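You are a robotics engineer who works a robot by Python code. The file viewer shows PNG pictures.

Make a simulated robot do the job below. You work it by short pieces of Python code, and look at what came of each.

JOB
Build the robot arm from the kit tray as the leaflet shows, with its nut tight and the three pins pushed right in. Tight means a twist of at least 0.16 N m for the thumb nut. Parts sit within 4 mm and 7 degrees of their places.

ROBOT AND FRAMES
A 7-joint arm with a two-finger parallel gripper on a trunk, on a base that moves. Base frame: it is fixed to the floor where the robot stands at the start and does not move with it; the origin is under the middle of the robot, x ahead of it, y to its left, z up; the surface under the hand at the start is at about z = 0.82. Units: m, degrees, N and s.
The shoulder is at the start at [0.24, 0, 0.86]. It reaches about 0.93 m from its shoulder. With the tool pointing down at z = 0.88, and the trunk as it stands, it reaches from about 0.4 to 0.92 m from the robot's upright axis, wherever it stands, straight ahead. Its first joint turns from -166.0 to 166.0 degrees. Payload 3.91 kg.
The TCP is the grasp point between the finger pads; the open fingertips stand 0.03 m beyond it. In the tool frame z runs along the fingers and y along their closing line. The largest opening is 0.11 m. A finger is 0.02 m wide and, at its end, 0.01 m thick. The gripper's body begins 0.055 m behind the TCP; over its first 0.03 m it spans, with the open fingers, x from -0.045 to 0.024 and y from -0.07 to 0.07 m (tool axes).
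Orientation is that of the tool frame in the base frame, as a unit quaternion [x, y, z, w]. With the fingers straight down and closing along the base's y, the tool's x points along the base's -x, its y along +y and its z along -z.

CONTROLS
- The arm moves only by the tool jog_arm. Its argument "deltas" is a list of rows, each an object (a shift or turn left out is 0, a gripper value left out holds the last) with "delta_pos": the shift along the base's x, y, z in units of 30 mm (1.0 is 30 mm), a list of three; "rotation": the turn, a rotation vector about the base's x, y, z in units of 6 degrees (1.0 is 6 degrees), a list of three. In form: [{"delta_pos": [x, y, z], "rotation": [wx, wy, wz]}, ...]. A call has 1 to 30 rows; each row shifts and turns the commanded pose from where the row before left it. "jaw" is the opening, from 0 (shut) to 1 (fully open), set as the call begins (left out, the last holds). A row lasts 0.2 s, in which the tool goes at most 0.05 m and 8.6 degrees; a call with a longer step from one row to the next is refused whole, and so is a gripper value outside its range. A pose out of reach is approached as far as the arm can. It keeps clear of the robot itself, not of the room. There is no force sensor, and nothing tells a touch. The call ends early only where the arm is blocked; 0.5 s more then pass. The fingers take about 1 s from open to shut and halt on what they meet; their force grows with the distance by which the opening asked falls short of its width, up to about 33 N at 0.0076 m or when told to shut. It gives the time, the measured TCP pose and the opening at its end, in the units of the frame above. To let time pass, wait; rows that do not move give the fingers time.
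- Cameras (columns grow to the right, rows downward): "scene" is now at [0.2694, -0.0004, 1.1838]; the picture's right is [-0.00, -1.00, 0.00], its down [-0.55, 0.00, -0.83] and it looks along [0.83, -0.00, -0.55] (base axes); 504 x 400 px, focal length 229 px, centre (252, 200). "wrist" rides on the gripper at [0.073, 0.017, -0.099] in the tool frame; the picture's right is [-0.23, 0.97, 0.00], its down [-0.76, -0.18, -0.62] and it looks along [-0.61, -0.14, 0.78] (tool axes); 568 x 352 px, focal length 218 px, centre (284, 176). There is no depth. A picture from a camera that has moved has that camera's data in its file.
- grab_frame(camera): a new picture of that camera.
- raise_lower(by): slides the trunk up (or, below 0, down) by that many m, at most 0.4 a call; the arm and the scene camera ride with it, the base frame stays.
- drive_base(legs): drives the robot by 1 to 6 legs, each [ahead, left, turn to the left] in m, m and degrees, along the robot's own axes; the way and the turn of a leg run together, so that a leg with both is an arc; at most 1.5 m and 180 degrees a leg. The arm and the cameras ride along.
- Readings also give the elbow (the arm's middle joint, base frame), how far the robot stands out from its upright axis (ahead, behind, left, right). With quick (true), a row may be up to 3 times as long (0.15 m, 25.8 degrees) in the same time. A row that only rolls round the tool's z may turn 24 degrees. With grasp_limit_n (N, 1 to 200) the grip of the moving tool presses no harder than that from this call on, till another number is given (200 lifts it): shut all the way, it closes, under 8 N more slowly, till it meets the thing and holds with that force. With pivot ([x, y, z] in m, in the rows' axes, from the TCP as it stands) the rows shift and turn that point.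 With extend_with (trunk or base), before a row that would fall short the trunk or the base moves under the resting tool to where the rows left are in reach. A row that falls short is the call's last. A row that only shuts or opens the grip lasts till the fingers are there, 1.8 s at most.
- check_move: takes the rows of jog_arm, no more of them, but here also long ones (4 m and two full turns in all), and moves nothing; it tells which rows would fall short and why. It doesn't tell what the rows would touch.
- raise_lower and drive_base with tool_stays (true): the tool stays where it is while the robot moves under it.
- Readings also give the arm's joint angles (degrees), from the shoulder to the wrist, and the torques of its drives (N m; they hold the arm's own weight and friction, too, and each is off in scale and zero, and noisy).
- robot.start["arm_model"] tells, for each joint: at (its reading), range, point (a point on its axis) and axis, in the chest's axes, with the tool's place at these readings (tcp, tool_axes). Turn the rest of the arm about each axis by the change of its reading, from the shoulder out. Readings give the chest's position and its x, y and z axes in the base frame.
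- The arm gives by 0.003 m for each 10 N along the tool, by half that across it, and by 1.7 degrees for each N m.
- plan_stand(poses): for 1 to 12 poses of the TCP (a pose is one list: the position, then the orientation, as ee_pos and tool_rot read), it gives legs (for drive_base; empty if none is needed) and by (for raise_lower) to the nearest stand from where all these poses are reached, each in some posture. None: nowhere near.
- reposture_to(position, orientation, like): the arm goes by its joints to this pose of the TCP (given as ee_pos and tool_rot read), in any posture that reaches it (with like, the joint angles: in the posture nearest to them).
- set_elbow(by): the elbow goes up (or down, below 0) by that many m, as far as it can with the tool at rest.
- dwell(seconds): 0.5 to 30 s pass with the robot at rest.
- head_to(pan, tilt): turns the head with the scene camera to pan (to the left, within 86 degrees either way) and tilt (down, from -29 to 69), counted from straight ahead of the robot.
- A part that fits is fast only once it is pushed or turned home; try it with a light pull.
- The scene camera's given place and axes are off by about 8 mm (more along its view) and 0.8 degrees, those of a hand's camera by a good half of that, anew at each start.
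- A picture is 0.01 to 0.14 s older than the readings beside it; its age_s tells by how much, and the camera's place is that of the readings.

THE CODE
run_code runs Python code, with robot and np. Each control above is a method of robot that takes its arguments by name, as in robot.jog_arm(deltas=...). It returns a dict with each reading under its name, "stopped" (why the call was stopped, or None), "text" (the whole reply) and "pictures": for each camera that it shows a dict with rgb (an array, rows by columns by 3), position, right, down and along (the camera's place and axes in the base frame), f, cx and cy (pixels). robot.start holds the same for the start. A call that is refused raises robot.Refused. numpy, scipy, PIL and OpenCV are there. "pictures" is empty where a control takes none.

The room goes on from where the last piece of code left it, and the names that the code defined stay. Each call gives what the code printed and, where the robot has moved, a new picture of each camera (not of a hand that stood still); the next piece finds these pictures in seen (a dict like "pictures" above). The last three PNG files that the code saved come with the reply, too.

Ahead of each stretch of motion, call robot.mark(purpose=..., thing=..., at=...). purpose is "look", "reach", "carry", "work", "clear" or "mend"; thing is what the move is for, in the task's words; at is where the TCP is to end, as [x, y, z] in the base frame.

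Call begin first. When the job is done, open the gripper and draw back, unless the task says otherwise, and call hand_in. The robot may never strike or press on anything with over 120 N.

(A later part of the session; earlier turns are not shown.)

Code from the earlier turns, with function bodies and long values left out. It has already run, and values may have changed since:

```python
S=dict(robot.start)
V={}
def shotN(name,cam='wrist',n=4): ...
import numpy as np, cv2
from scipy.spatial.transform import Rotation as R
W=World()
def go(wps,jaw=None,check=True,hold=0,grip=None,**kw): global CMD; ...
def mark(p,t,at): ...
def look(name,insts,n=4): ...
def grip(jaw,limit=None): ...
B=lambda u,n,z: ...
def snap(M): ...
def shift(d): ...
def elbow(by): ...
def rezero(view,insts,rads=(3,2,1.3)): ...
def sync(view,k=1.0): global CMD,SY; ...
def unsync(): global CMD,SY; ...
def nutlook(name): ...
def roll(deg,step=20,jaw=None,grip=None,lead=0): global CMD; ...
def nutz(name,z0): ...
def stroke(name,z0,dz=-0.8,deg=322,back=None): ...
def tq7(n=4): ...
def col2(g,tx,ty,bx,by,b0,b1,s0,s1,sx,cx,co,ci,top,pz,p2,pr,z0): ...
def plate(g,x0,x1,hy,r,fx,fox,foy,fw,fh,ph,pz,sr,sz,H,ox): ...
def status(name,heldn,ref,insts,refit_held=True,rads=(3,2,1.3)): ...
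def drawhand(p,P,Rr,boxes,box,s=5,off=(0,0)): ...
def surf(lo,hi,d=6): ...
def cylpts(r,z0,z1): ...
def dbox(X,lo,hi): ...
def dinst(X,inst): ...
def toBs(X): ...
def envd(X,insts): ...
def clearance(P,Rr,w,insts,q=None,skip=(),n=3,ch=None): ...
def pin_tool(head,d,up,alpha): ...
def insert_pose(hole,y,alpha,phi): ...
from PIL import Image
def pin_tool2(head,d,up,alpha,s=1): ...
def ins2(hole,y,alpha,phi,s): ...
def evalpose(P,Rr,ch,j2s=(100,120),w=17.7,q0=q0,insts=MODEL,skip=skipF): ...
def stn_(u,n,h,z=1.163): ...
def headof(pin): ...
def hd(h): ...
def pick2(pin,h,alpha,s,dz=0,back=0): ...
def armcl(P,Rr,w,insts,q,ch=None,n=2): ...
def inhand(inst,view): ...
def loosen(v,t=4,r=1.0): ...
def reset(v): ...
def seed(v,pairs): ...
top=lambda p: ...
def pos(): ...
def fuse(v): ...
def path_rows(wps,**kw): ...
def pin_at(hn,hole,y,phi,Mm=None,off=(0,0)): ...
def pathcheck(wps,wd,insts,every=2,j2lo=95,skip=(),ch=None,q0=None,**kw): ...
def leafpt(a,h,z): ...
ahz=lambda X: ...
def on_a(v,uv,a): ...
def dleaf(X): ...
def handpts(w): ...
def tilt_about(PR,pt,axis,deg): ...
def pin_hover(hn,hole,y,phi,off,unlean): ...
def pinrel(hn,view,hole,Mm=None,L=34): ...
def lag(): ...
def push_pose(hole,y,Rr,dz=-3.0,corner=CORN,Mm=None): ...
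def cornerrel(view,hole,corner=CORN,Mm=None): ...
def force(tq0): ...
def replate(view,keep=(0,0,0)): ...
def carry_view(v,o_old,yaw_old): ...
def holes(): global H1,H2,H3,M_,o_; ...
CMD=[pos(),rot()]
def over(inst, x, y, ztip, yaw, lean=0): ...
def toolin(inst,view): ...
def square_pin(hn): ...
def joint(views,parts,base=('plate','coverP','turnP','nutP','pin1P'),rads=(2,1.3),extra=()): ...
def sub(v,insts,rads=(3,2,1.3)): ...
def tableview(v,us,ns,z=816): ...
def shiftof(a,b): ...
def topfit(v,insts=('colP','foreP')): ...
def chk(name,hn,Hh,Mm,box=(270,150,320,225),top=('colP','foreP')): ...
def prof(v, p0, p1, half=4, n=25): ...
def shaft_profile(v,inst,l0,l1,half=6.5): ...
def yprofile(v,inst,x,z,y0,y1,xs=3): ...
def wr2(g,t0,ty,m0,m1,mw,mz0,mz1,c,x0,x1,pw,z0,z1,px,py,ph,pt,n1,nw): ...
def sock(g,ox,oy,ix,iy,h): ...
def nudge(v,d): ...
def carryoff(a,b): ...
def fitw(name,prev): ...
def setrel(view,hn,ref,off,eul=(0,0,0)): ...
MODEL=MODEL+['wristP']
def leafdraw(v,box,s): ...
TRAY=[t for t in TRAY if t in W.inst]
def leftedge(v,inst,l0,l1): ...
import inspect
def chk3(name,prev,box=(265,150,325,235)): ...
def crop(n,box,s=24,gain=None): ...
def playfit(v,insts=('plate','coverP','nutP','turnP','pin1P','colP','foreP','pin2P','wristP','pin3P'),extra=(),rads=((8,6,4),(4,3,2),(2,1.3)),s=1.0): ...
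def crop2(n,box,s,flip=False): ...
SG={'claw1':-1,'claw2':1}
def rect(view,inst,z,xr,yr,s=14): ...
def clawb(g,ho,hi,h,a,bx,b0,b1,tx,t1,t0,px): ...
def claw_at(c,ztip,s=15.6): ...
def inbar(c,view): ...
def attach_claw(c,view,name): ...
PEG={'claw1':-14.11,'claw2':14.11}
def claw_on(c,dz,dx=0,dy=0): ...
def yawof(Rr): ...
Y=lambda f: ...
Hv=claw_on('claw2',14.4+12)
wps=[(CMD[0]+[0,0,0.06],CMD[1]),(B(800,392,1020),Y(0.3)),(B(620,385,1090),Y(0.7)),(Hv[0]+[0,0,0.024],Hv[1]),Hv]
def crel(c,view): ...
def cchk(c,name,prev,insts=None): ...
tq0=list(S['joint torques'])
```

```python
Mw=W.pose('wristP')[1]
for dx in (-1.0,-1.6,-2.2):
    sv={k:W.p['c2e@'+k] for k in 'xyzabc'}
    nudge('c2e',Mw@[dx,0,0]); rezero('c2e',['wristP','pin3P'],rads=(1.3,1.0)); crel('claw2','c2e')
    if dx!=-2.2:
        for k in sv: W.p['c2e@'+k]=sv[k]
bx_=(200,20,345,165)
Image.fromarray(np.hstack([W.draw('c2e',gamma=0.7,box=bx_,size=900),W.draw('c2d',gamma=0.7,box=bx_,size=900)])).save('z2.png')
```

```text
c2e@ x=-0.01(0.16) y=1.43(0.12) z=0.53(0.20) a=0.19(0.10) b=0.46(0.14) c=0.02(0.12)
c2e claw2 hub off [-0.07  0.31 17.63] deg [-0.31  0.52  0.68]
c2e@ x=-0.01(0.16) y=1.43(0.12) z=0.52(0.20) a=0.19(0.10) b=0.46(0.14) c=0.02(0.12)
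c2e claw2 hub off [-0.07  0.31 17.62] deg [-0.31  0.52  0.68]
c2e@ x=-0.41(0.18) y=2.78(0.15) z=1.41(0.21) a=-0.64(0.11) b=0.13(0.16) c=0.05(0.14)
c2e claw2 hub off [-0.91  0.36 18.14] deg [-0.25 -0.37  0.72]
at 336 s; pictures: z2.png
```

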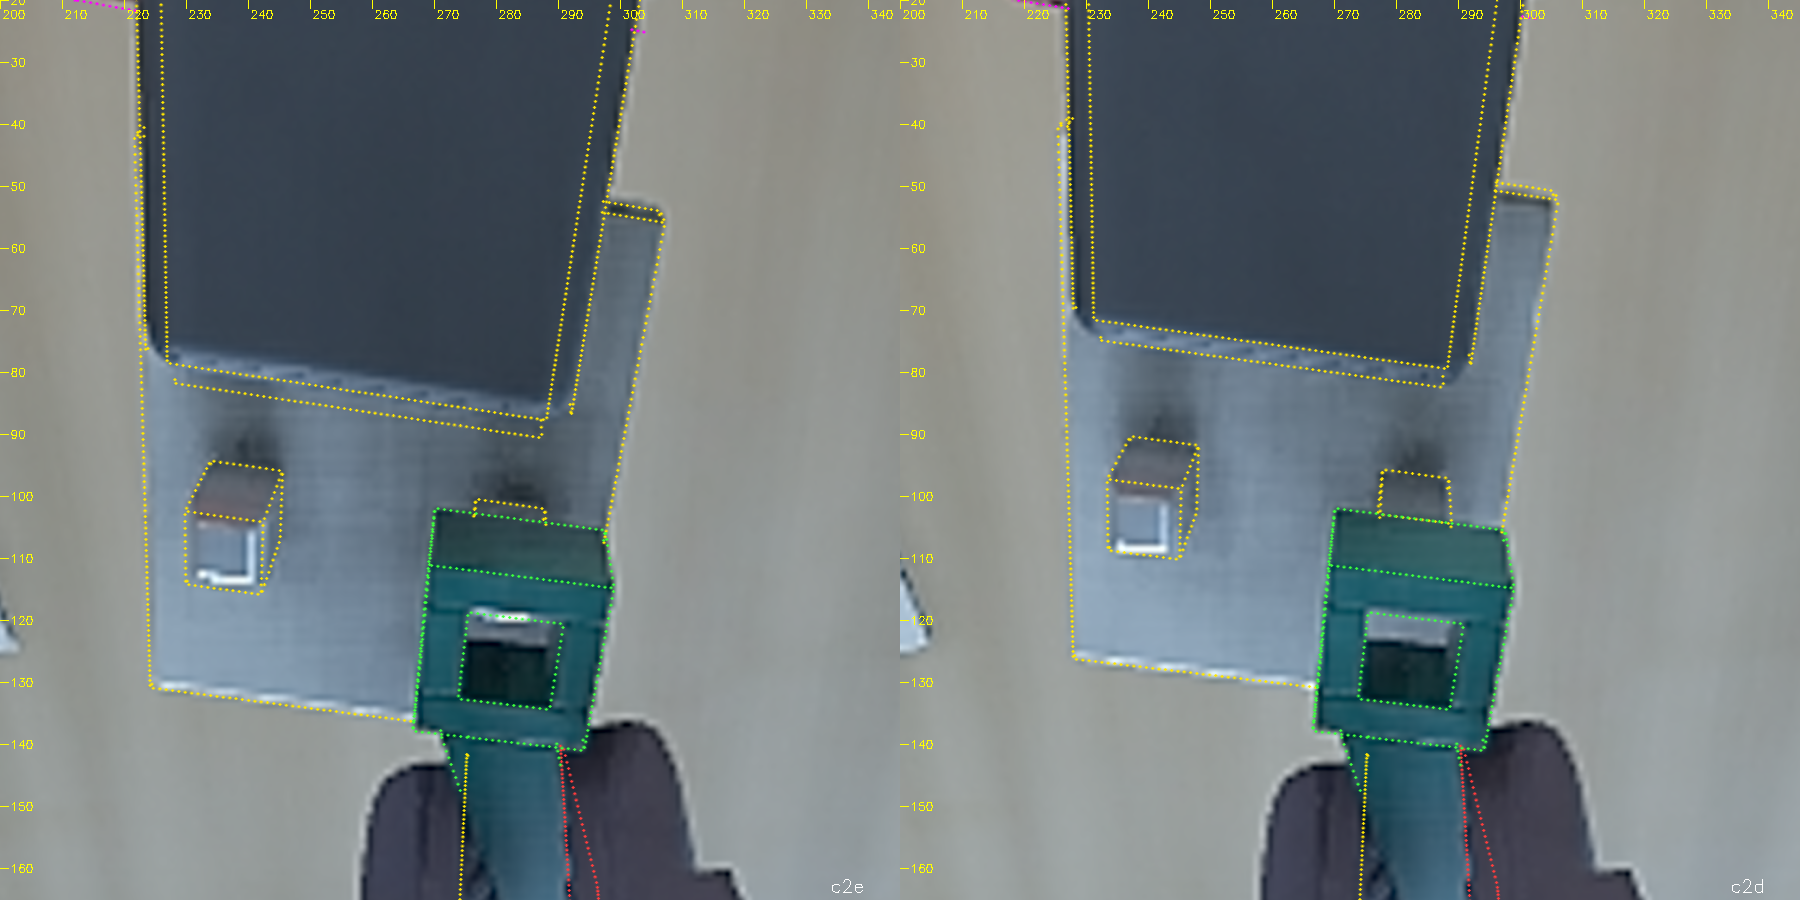

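```python
for k,a in zip('xyzabc',(-0.01,1.43,0.52,0.19,0.46,0.02)): W.p['c2e@'+k]=a
go([shift(Mw@[0.05,-0.25,-9])],v=0.004)
d,e=cchk('claw2','c2f','c2e'); print(force(tq0))
```

```text
rows 4 err mm [ 0.5 -0.5 -0.8] deg [0.   0.   0.57] B [ 466.5  415.6 1043.9] w 0.0085 q [-57.1, 109.3, 88.9, 113.3, 72.3, 83.5, -161.2] clear [0.174, 0.194, 0.184]
claw2H: x=23.22(0.16) y=2.91(0.08) z=37.10(0.27) rx=0.01(0.27) ry=0.11(0.34) yaw=-0.07(0.36)
c2f@ x=0.06(0.13) y=0.83(0.11) z=0.89(0.18) a=0.24(0.09) b=0.51(0.13) c=0.04(0.12)
c2f claw2 hub off [-0.08  0.19  8.8 ] deg [-0.34  0.55  0.7 ]
(array([ 0.1,  0.2, -2.6]), array([-0.06, -0.67,  0.84,  0.31,  0.01, -0.06,  0.02]))
at 337 s; pictures: scene, wrist, z2.png
```

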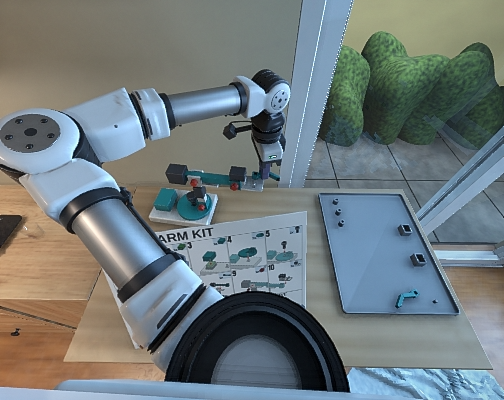

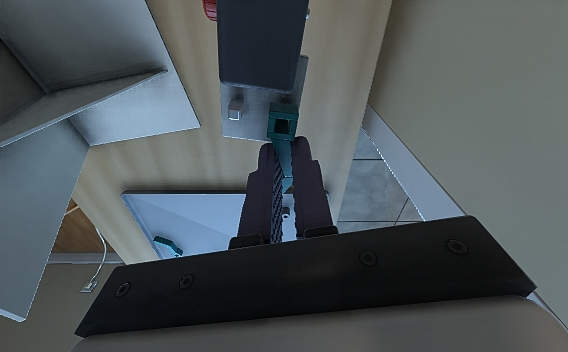

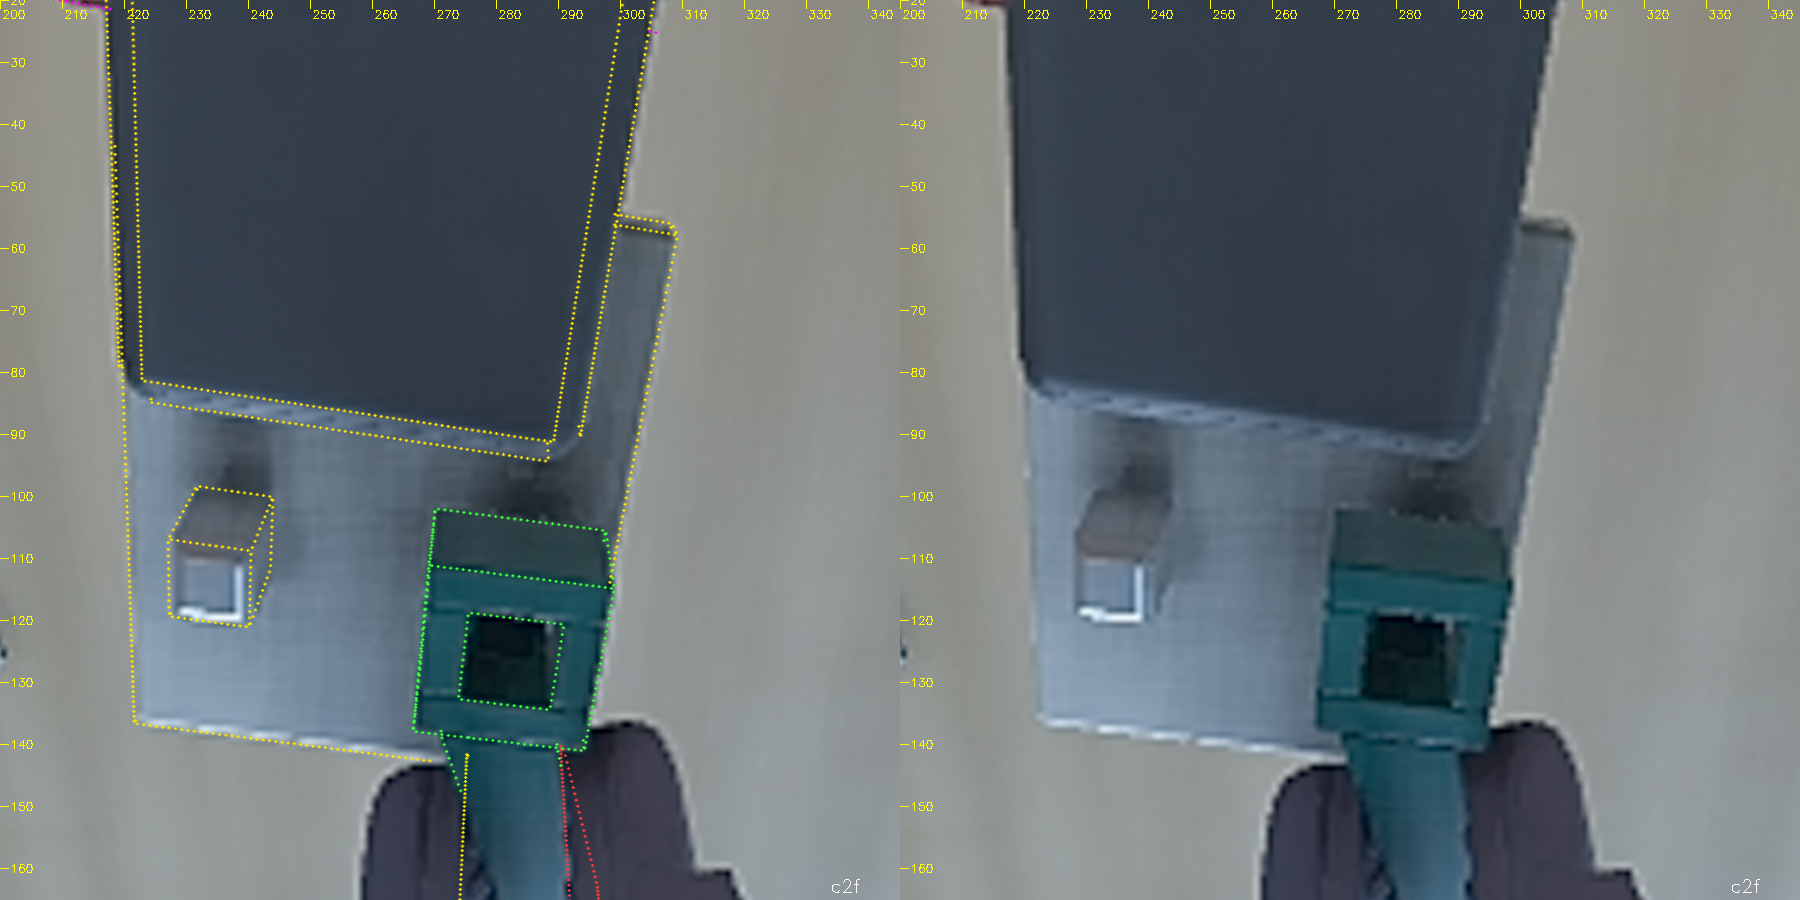

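```python
tq1=list(S['joint torques'])
go([shift(Mw@[0.05,-0.1,-9.8])],v=0.004)
d,e=cchk('claw2','c2g','c2f'); print(force(tq1))
```

```text
rows 5 err mm [ 0.4 -0.5 -0.3] deg [0.   0.   0.57] B [ 466.5  415.6 1034.6] w 0.0085 q [-57.0, 108.8, 89.9, 113.6, 73.3, 82.7, -161.4] clear [0.172, 0.19, 0.183]
claw2H: x=23.31(0.15) y=2.86(0.08) z=37.11(0.27) rx=-0.02(0.27) ry=0.09(0.34) yaw=-0.08(0.37)
c2g@ x=-0.77(0.09) y=0.79(0.08) z=1.89(0.14) a=-0.01(0.08) b=-0.15(0.10) c=-0.08(0.09)
c2g claw2 hub off [-0.01 -0.36  0.61] deg [0.27 0.1  0.61]
(array([-1.7, -0.4, -0.1]), array([-1.24,  0.17,  0.46, -0.27,  0.11,  0.28, -0.02]))
at 338 s; pictures: scene, wrist, z2.png
```

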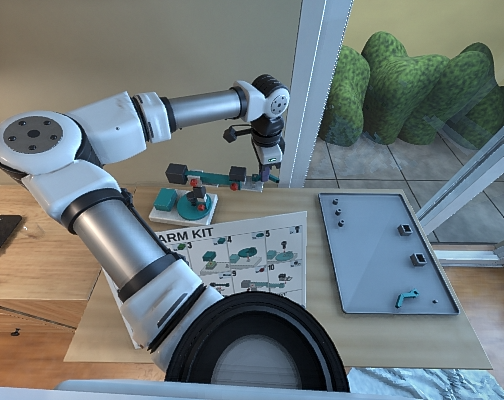

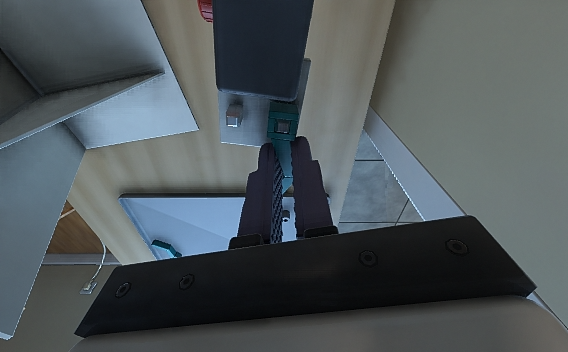

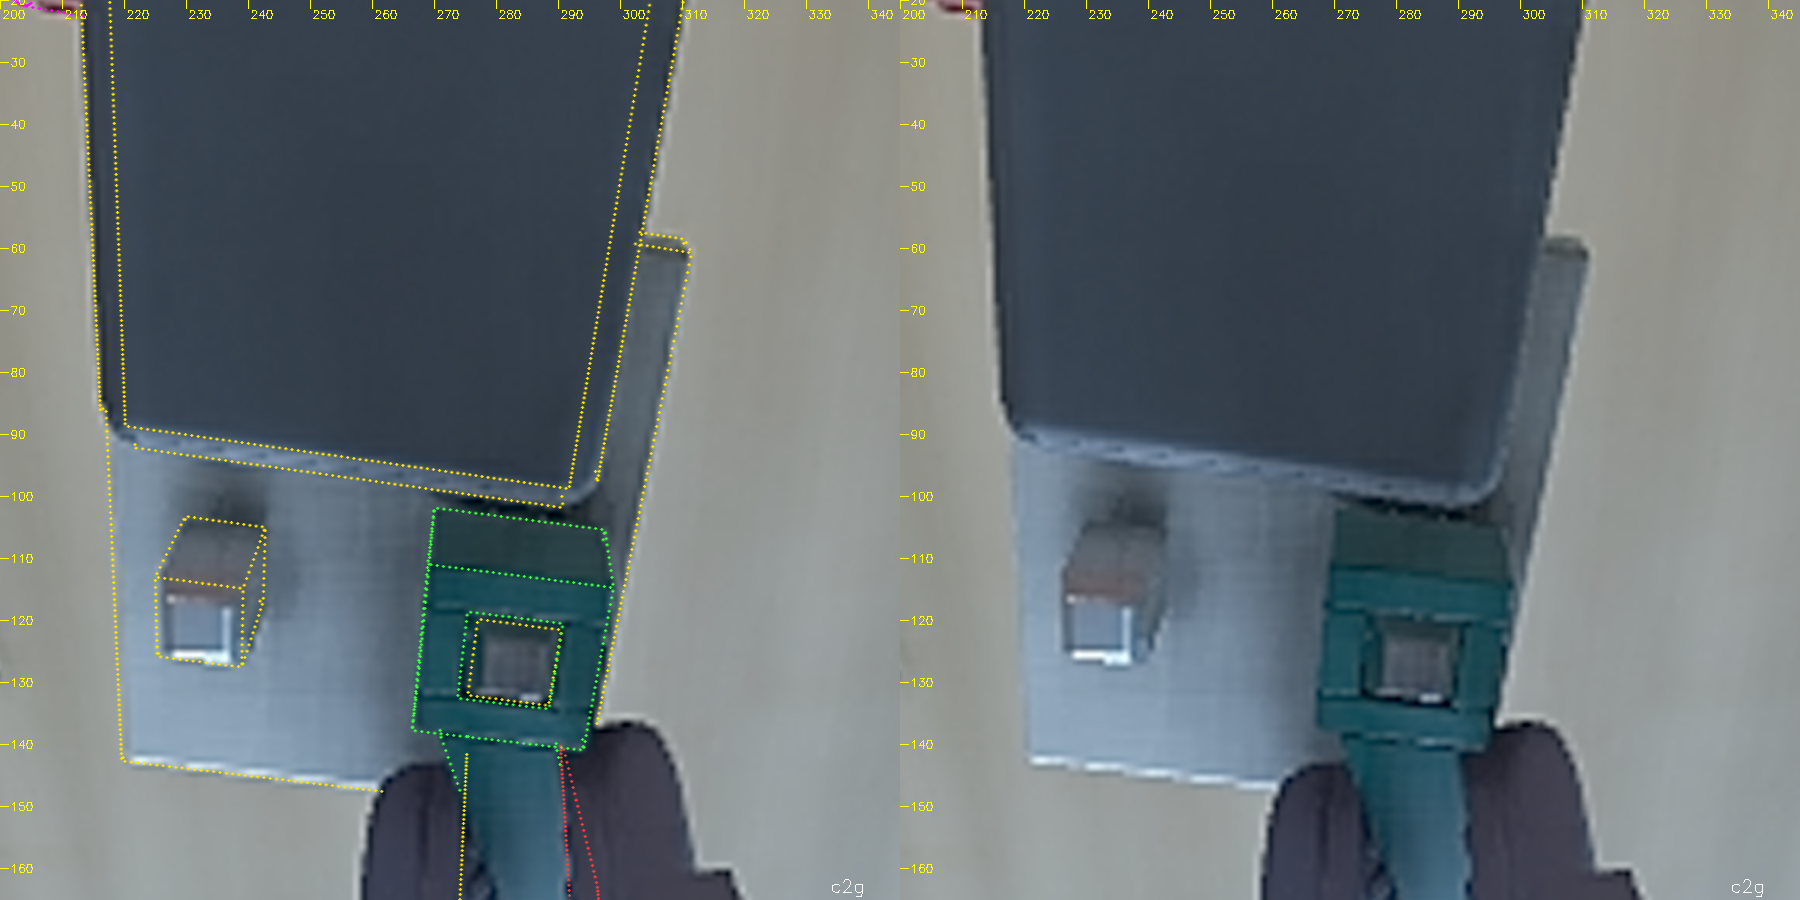

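```python
mark('work','claw (far one)',CMD[0]-[0,0,0.0025])
go([shift(Mw@[0.3,0.1,-2.5])],v=0.003)
d,e=cchk('claw2','c2h','c2g'); print(force(tq1))
a=V['c2g']['f32']; b=V['c2h']['f32']
Image.fromarray(np.hstack([crop(n,(215,85,305,155),s=10) for n in ('c2g','c2h')])).save('z3.png')
```

```text
rows 2 err mm [ 0.6 -0.7  1. ] deg [0.   0.   0.57] B [ 467.   415.7 1033.4] w 0.0085 q [-56.9, 108.7, 90.1, 113.7, 73.4, 82.5, -161.5] clear [0.171, 0.189, 0.182]
claw2H: x=23.15(0.18) y=2.82(0.10) z=37.19(0.28) rx=-0.01(0.29) ry=-0.02(0.36) yaw=-0.25(0.38)
c2h@ x=-0.80(0.09) y=1.15(0.08) z=4.26(0.14) a=-0.69(0.08) b=-0.38(0.10) c=-0.09(0.09)
c2h claw2 hub off [ 0.15 -0.31  0.67] deg [ 0.3  -0.76  0.76]
(array([-3.9, -0.7, -2.9]), array([-2.59, -0.4 ,  1.82, -0.18,  0.33,  0.63,  0.05]))
at 339 s; pictures: scene, wrist, z2.png, z3.png
```

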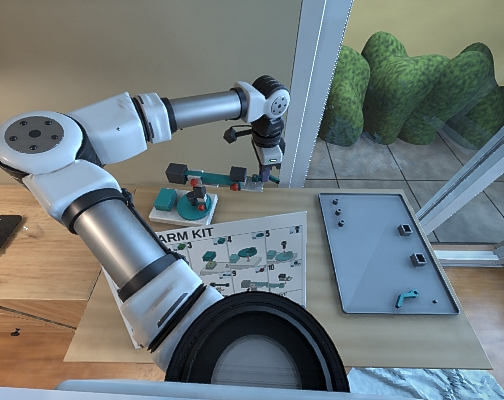

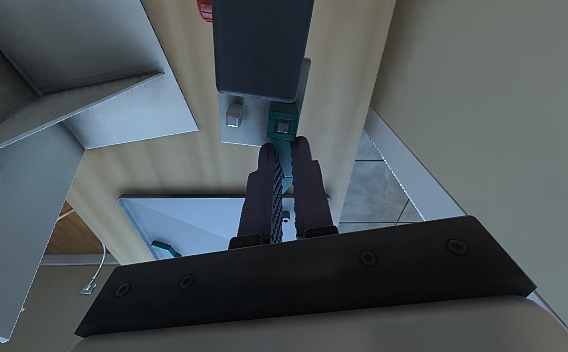

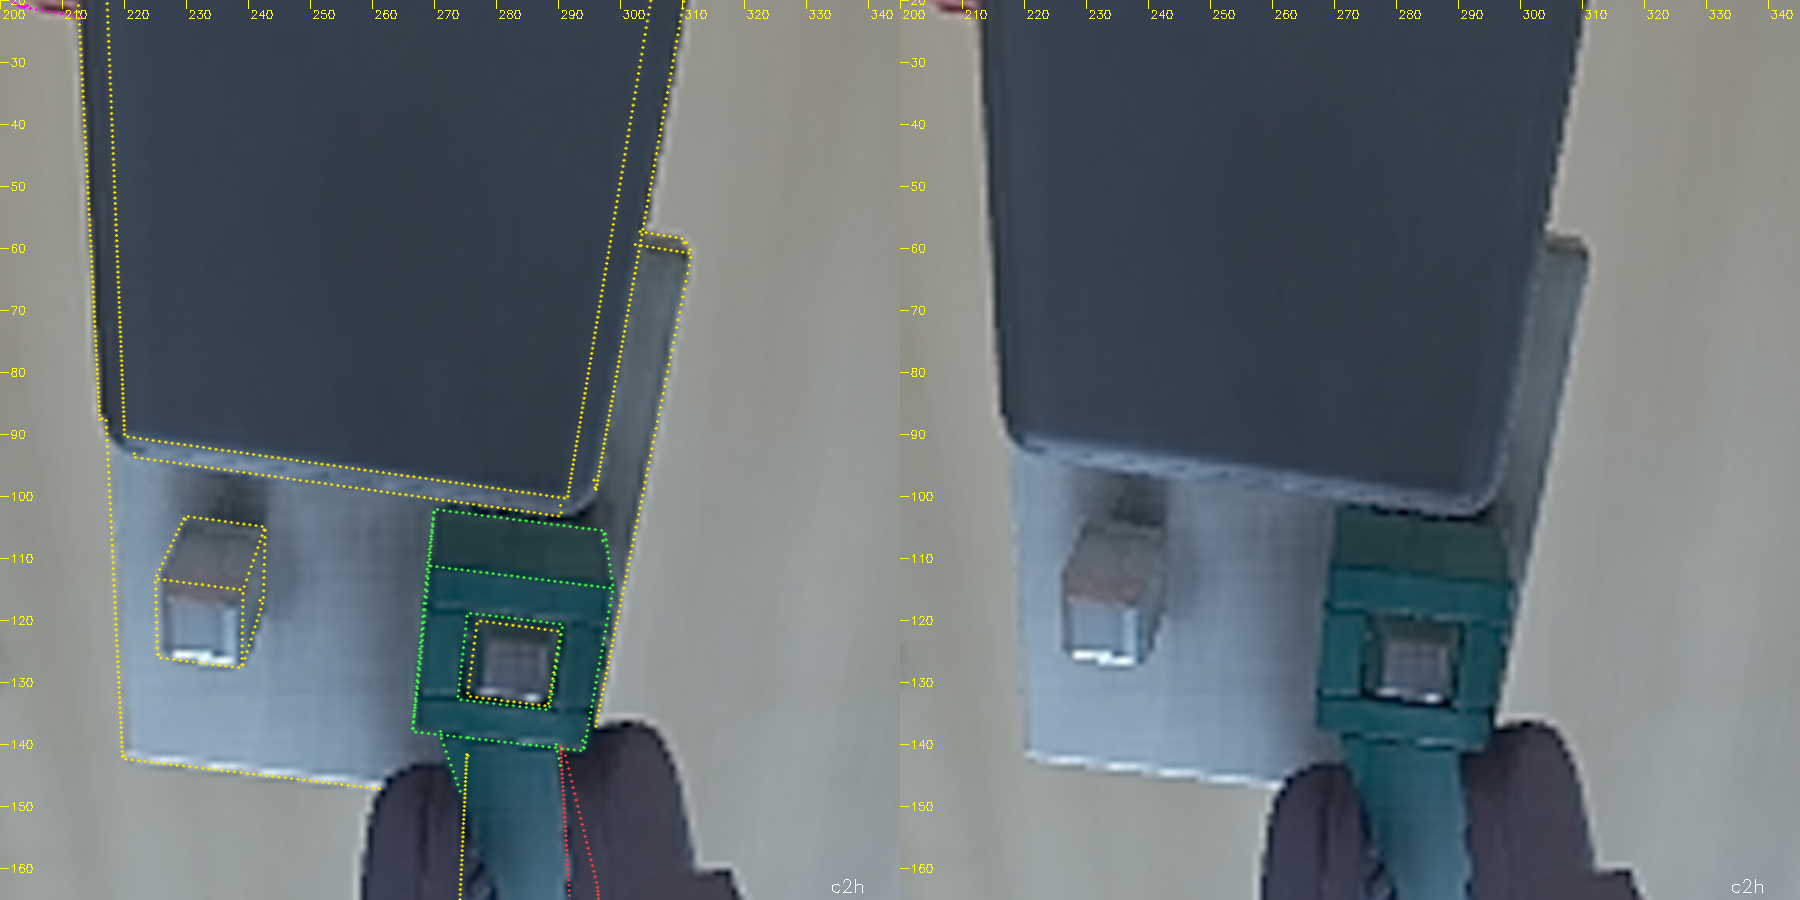

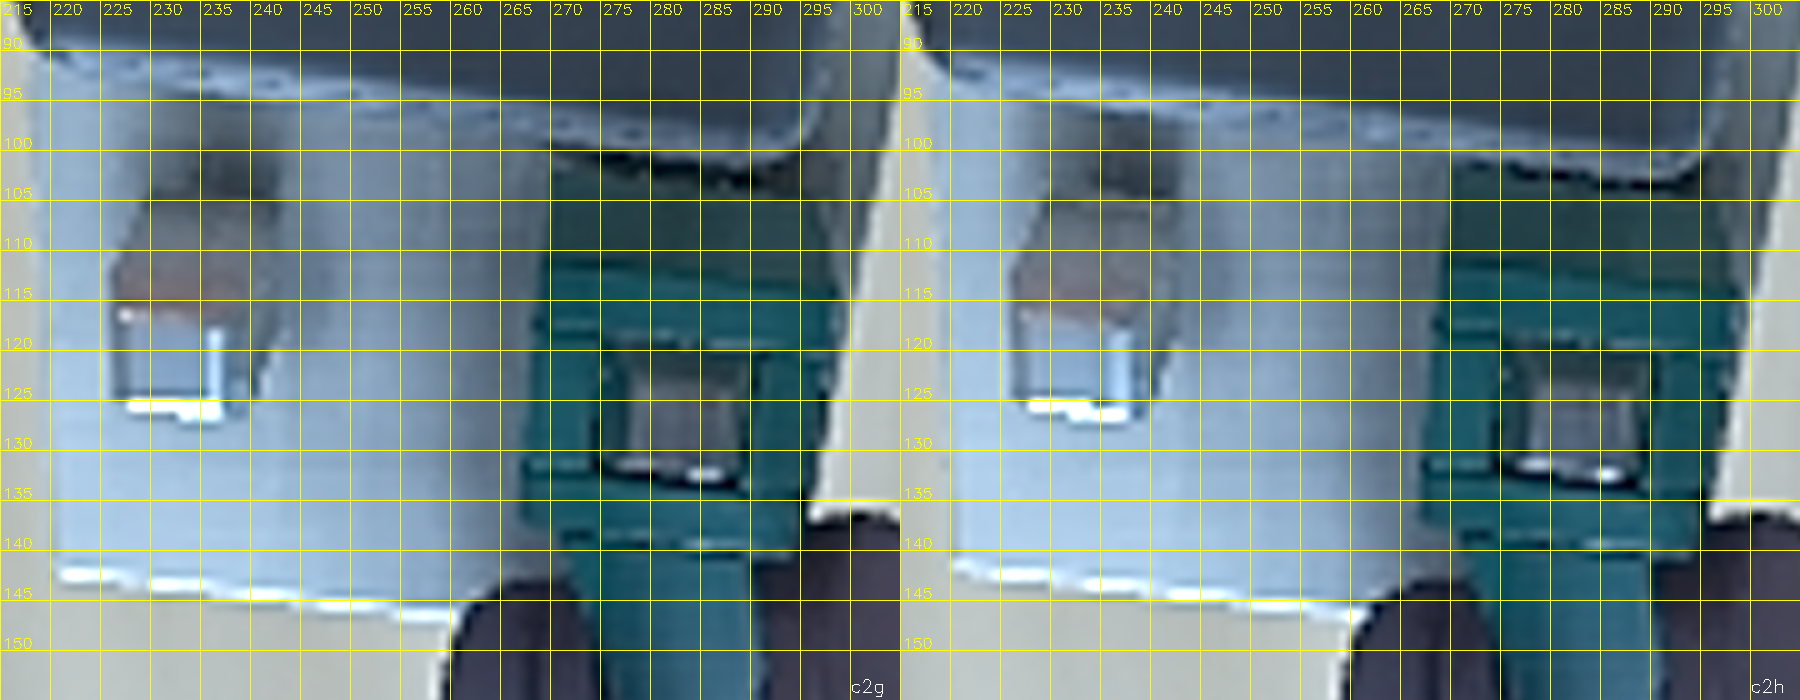

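```python
W.place('claw2P','clawb',[50.6,14.11,15.6],0.5,parent='wristP',sig=(0.4,0.4,0.6,1,1,2.5))
if 'claw2P' not in MODEL: MODEL.append('claw2P')
TRAY.remove('claw2')
ease=shift([0,0,3.2])
G1=claw_at('claw1',2.6); Hv=claw_at('claw1',40)
y0=yawof(CMD[1])%360; y1=yawof(Hv[1])%360; print(y0,y1)
up=(CMD[0]+[0,0,0.055],CMD[1])
wps=[up,(B(620,380,1090),Y(0.35)),(B(780,270,1020),Y(0.72)),(Hv[0]+[0,0,0.04],Hv[1]),Hv]
rows=pathcheck(wps,24,MODEL+TRAY,every=2,blend=0.08); print(len(rows))
print(clearance(*G1,24,TRAY,n=6))
```

```text
308.5027721661662 121.57967894850998
0 [466, 415, 1055] [-57, 110, 88, 113, 71, 84, -160] 83 | low [-55, 95, 78, 113, 81, 99, -164] 0.0 [(10, 'fing', 'claw2P'), (13, 'fing', 'wristP')]
2 [488, 411, 1088] [-55, 112, 84, 112, 68, 88, -153] 88 | low [-52, 95, 73, 112, 79, 104, -158] 0.0 [(41, 'fing', 'claw2P'), (50, 'fing', 'wristP')]
4 [523, 402, 1088] [-51, 110, 83, 112, 69, 89, -144] 96 | low [-47, 95, 73, 112, 79, 104, -148] 0.0 [(43, 'fing', 'claw2P'), (64, 'upper', 'leaf')]
6 [557, 394, 1089] [-46, 109, 82, 112, 69, 90, -134] 103 | low [-43, 95, 73, 112, 79, 104, -138] 0.0 [(58, 'fing', 'claw2P'), (63, 'upper', 'leaf')]
8 [592, 386, 1089] [-41, 108, 82, 111, 70, 91, -124] 111 | low [-38, 95, 73, 111, 79, 104, -127] 0.0 [(62, 'upper', 'leaf'), (66, 'cam', 'wall')]
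10 [627, 373, 1085] [-36, 107, 81, 112, 71, 91, -114] 109 | low [-33, 95, 74, 112, 79, 103, -117] 0.0 [(60, 'upper', 'leaf'), (68, 'cam', 'wall')]
12 [662, 351, 1072] [-31, 106, 82, 113, 73, 91, -105] 101 | low [-29, 95, 75, 113, 80, 101, -108] 0.0 [(59, 'upper', 'leaf'), (86, 'cam', 'wall')]
14 [696, 328, 1057] [-25, 104, 83, 114, 75, 91, -96] 93 | low [-24, 95, 78, 114, 80, 99, -98] 0.0 [(58, 'upper', 'leaf'), (107, 'forearm', 'leaf')]
16 [730, 304, 1042] [-20, 102, 84, 114, 77, 90, -87] 85 | low [-19, 95, 80, 114, 81, 97, -88] 0.0 [(57, 'upper', 'leaf'), (106, 'forearm', 'leaf')]
18 [764, 280, 1026] [-14, 101, 86, 114, 79, 90, -78] 78 | low [-13, 95, 82, 114, 82, 95, -78] 0.0 [(56, 'upper', 'leaf'), (95, 'forearm', 'leaf')]
20 [791, 252, 1006] [-8, 99, 88, 114, 81, 89, -68] 70 | low [-8, 95, 85, 114, 84, 92, -68] 0.0 [(55, 'upper', 'leaf'), (85, 'forearm', 'leaf')]
22 [812, 220, 982] [-4, 97, 90, 115, 84, 87, -59] 60 | low [-4, 95, 89, 115, 85, 89, -59] 0.0 [(54, 'upper', 'leaf'), (75, 'forearm', 'leaf')]
24 [832, 187, 958] [2, 95, 92, 115, 87, 86, -49] 51 | low [1, 95, 93, 115, 87, 86, -49] 0.0 [(53, 'upper', 'leaf'), (69, 'forearm', 'leaf')]
26 [851, 157, 929] [7, 92, 95, 114, 90, 84, -40] 40 | low [7, 95, 97, 114, 88, 81, -39] 0.0 [(51, 'upper', 'leaf'), (62, 'fing', 'claw1')]
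28 [852, 156, 894] [7, 90, 99, 113, 94, 82, -39] 26 | low [8, 95, 102, 114, 90, 77, -39] 0.0 [(27, 'fing', 'claw1'), (28, 'fing', 'rim')]
29
[(2, 'fing', 'table'), (5, 'fing', 'claw1'), (10, 'fing', 'rim'), (76, 'fing', 'whold'), (78, 'body', 'claw1'), (78, 'body', 'rim')]
at 339 s; pictures: none, as the robot has not moved
```

```python
print(S['trunk travel left (down, up)'])
mark('clear','claw (far one)',up[0])
go([ease],v=0.004)
grip(0.2)
unsync()
Hv=claw_at('claw1',80)
up=(CMD[0]+[0,0,0.052],CMD[1])
wps=[up,(B(620,380,1090),Y(0.35)),(B(780,265,1030),Y(0.72)),Hv]
look('c2i',MODEL,n=6)
mark('reach','claw (near one)',G1[0])
go(wps,blend=0.08,jaw=0.22)
look('c1a',TRAY,n=8); loosen('c1a',3,0.5)
rezero('c1a',['claw1','chold','whold'],rads=(5,3,2,1.3)); inbar('claw1','c1a')
Image.fromarray(W.draw('c1a',gamma=0.7,box=(170,10,400,240),size=1100)).save('z2.png')
loosen('c2i',3,0.7); rezero('c2i',['wristP','pin3P'],rads=(4,3,2,1.3))
Image.fromarray(W.draw('c2i',gamma=0.7,box=(200,40,345,215),size=1000)).save('z3.png')
```

```text
[-0.675, 0.007]
rows 2 err mm [-0.7  0.7 -1.6] deg [0.   0.   0.57] B [ 465.2  415.2 1034. ] w 0.0085 q [-57.1, 108.8, 89.9, 113.7, 73.2, 82.6, -161.4] clear [0.172, 0.189, 0.182]
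width 0.0221 t 340.4
rows 28 err mm [-0.2  0.3 -1.4] deg [-0.1   0.06  0.42] B [851.8 155.5 932.9] w 0.0249 q [6.6, 93.2, 94.8, 114.5, 89.0, 84.2, -39.6] clear [0.086, 0.105, 0.302]
c1a@ x=-0.44(0.15) y=0.87(0.32) z=-1.70(0.29) a=0.13(0.18) b=-0.45(0.09) c=-0.40(0.04)
s 16.61 n 0.39 ztip 77.38 yaw 20.94 tilt [-0.27  0.25]
c2i@ x=-0.20(0.08) y=0.15(0.07) z=1.86(0.14) a=0.16(0.08) b=0.03(0.10) c=0.05(0.08)
at 346 s; pictures: scene, wrist, z2.png, z3.png
```

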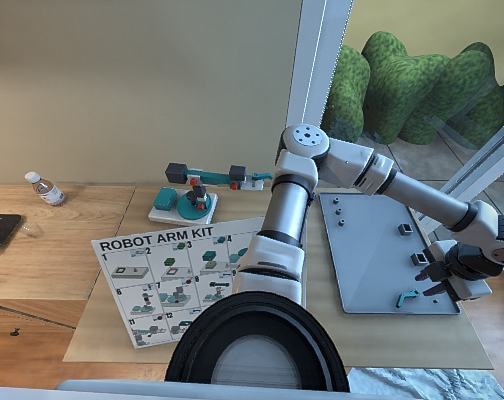

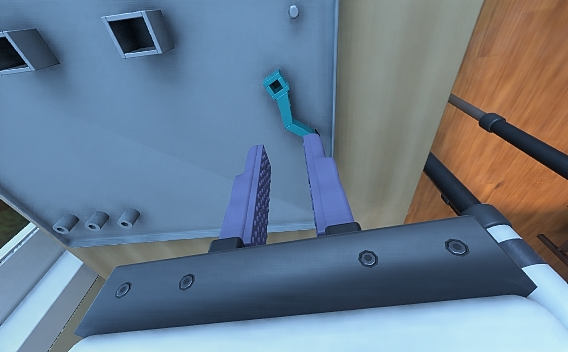

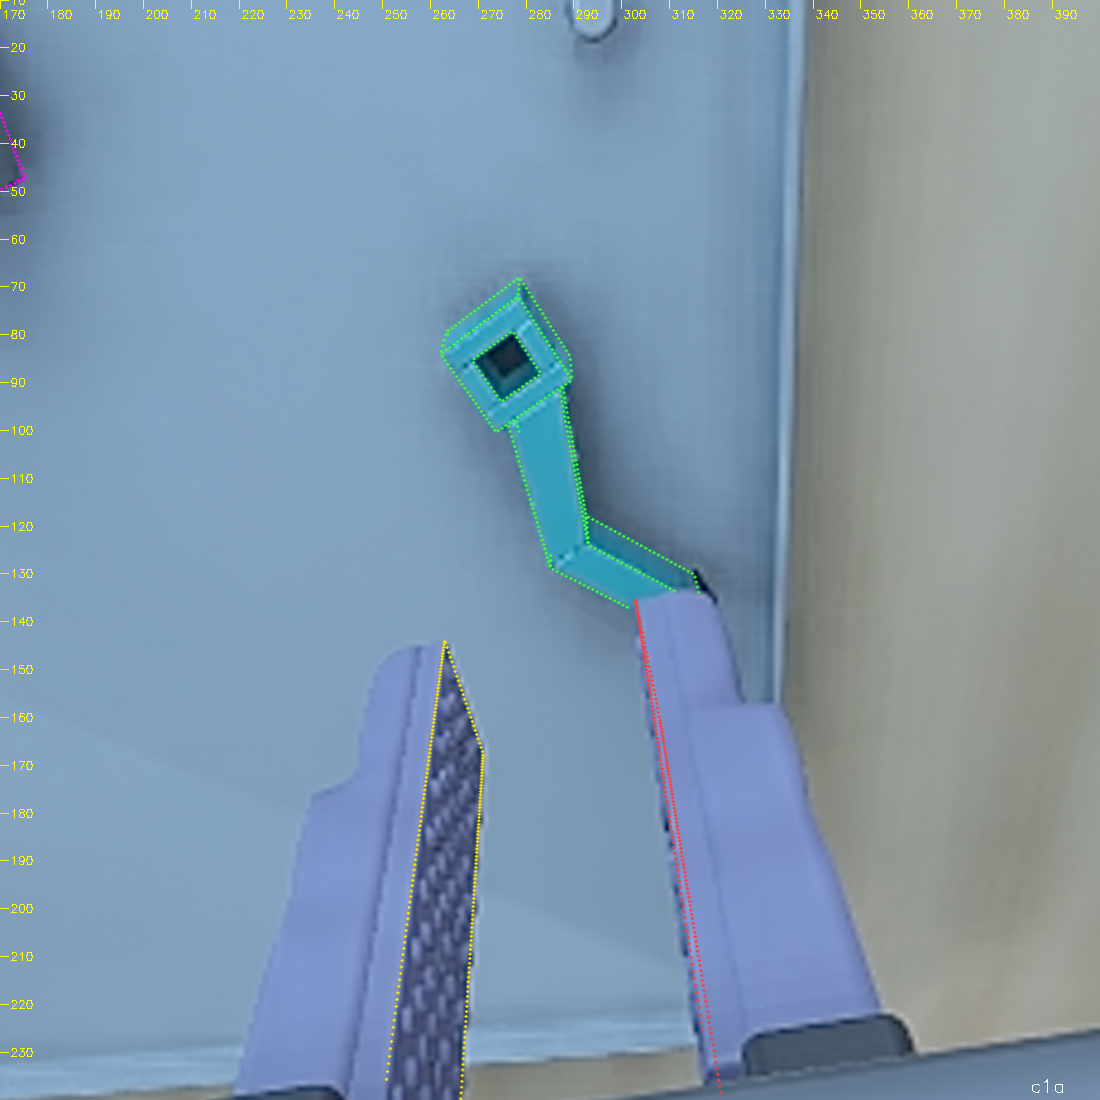

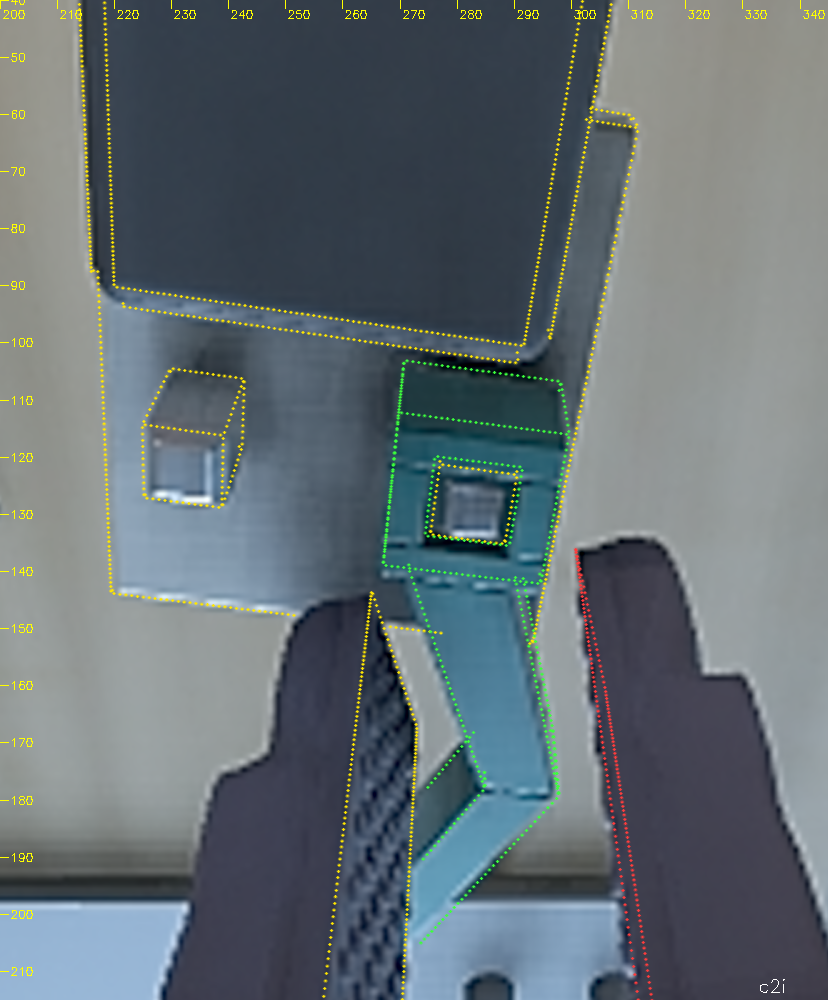

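```python
for k,s_ in (('x',1.0),('y',0.6),('z',2.0),('rx',2.5),('ry',4),('yaw',3)): W.prior['claw2P:'+k]=(W.prior['claw2P:'+k][0],s_)
W.fit([('c2i','claw2P')],['claw2P:'],rads=(4,3,2,1.3),verbose=False); W.show('claw2P:')
W.fit([('c2i','claw2P')],['claw2P:'],rads=(2,1.3),verbose=False); W.show('claw2P:')
bx_=(250,95,320,210)
Image.fromarray(np.hstack([W.draw('c2i',gamma=0.6,box=bx_,size=1000),W.draw('c2i',gamma=0.6,box=bx_,size=1000,over=False),W.draw('c2g',gamma=0.6,box=bx_,size=1000,over=False)])).save('z3.png')
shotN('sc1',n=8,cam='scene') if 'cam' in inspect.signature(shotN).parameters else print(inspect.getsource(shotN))
```

```text
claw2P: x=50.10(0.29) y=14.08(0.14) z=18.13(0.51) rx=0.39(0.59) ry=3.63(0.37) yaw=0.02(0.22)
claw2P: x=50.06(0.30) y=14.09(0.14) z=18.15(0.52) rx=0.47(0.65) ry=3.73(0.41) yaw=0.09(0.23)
at 346 s; pictures: z3.png
```

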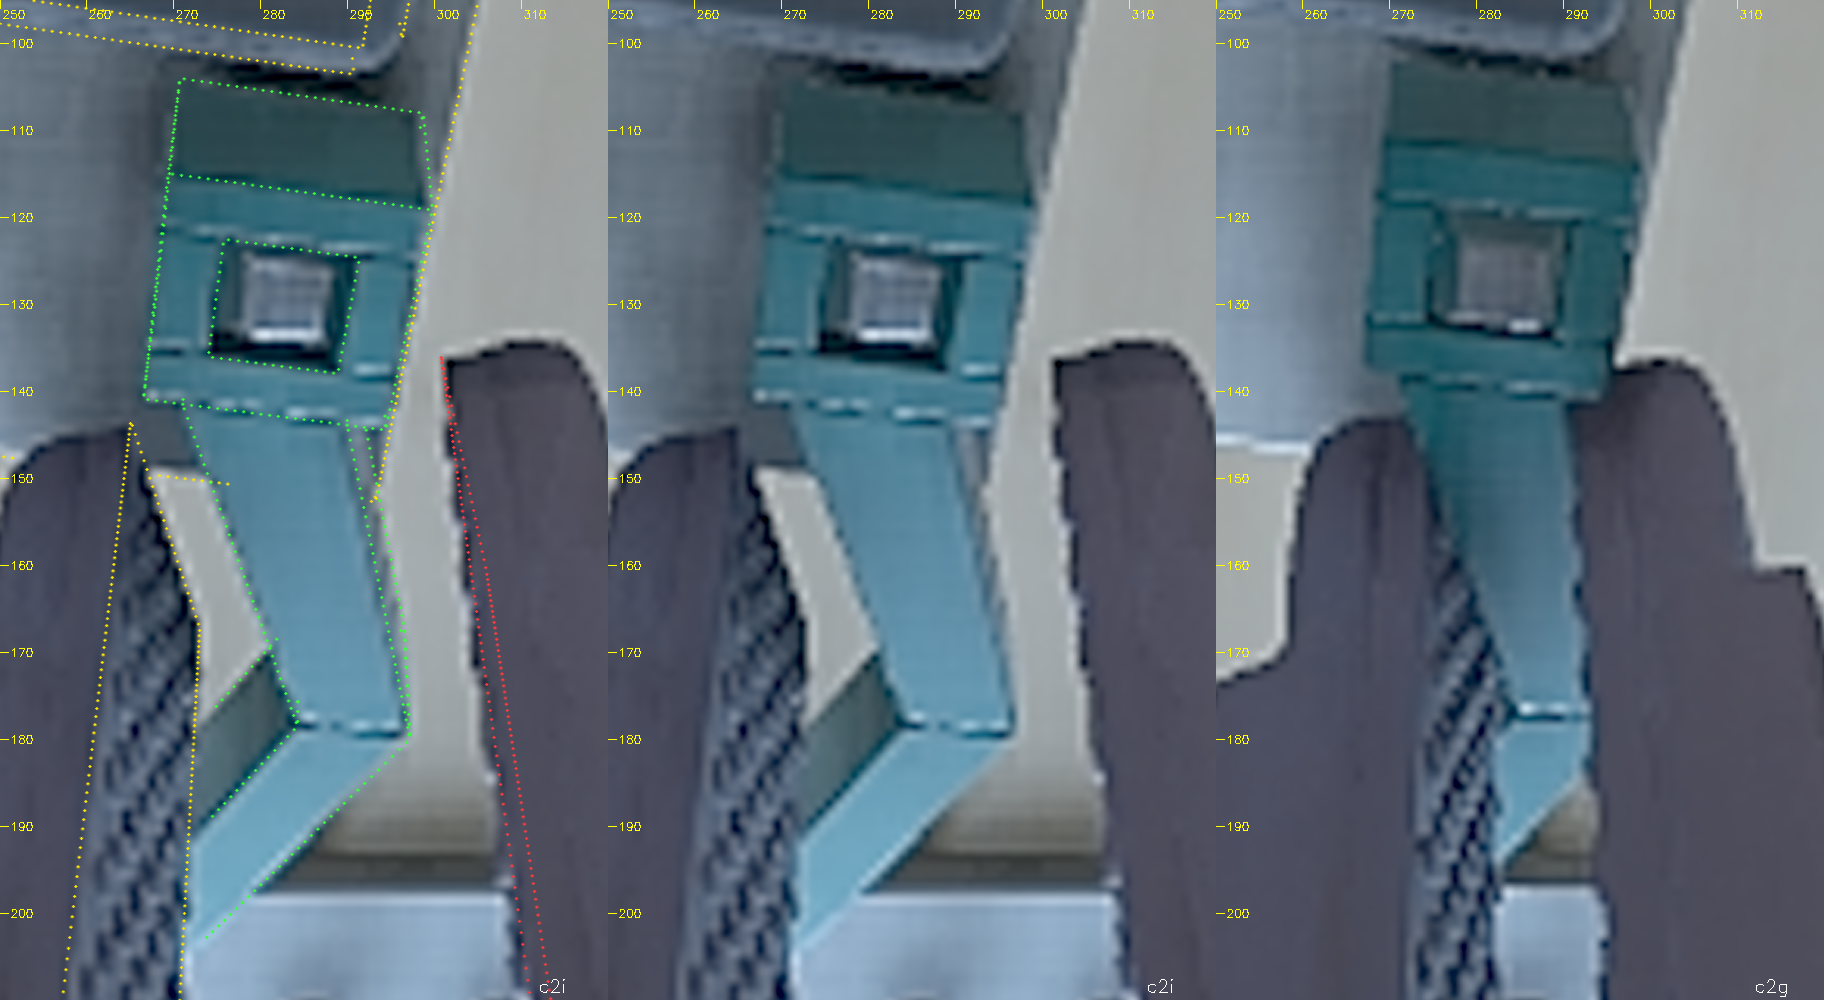

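```python
elbow(0.09)
sync('c1a',0.6)
G1=claw_at('claw1',3.0)
wps=[(G1[0]+[0,0,0.022],G1[1]),G1]
pathcheck(wps,24,TRAY,every=1,v=0.022)
go(wps,v=0.022)
look('c1b',TRAY,n=8); loosen('c1b',2,0.4); carryoff('c1a','c1b'); rezero('c1b',['claw1','chold','whold'],rads=(3,2,1.3)); inbar('claw1','c1b')
Image.fromarray(W.draw('c1b',gamma=0.7,box=(220,90,360,240),size=1000)).save('z2.png')
```

```text
elbow [9.3, 107.3, 105.1, 114.5, 79.6, 69.5, -38.4] [0.15, 0.165, 0.3]
offset [-0.32  0.34 -2.52] [ 0.03 -0.36  0.06]
0 [852, 156, 923] [10, 107, 106, 115, 81, 69, -39] 102 | low [7, 95, 98, 114, 89, 81, -39] 0.0 [(52, 'upper', 'leaf'), (56, 'fing', 'claw1')]
1 [852, 156, 906] [10, 105, 108, 114, 83, 68, -39] 96 | low [8, 95, 101, 114, 90, 78, -39] 0.0 [(39, 'fing', 'claw1'), (40, 'fing', 'rim')]
2 [852, 156, 890] [11, 104, 110, 114, 84, 67, -39] 89 | low [8, 95, 103, 113, 91, 76, -39] 0.0 [(22, 'fing', 'claw1'), (24, 'fing', 'rim')]
3 [852, 156, 873] [12, 102, 112, 113, 86, 66, -40] 82 | low [9, 95, 106, 113, 92, 73, -40] 0.0 [(7, 'fing', 'claw1'), (11, 'fing', 'rim')]
4 [852, 156, 862] [12, 102, 113, 113, 87, 65, -40] 78 | low [10, 95, 108, 112, 92, 72, -40] 0.0 [(5, 'fing', 'claw1'), (6, 'fing', 'table')]
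5 [852, 156, 857] [12, 101, 113, 112, 88, 65, -40] 76 | low [10, 95, 108, 112, 92, 71, -40] 0.0 [(2, 'fing', 'table'), (5, 'fing', 'claw1')]
rows 6 err mm [ 1.2 -0.2  0.7] deg [-0.1   0.06  0.52] B [852.8 156.5 858. ] w 0.0249 q [12.2, 100.9, 113.0, 112.0, 87.8, 64.7, -40.3] clear [0.119, 0.129, 0.293]
c1b@ x=0.17(0.07) y=0.90(0.18) z=-1.72(0.25) a=0.48(0.20) b=-0.56(0.13) c=-0.49(0.08)
s 14.46 n 1.36 ztip 2.47 yaw 20.97 tilt [-0.13  0.59]
at 349 s; pictures: scene, wrist, z2.png
```

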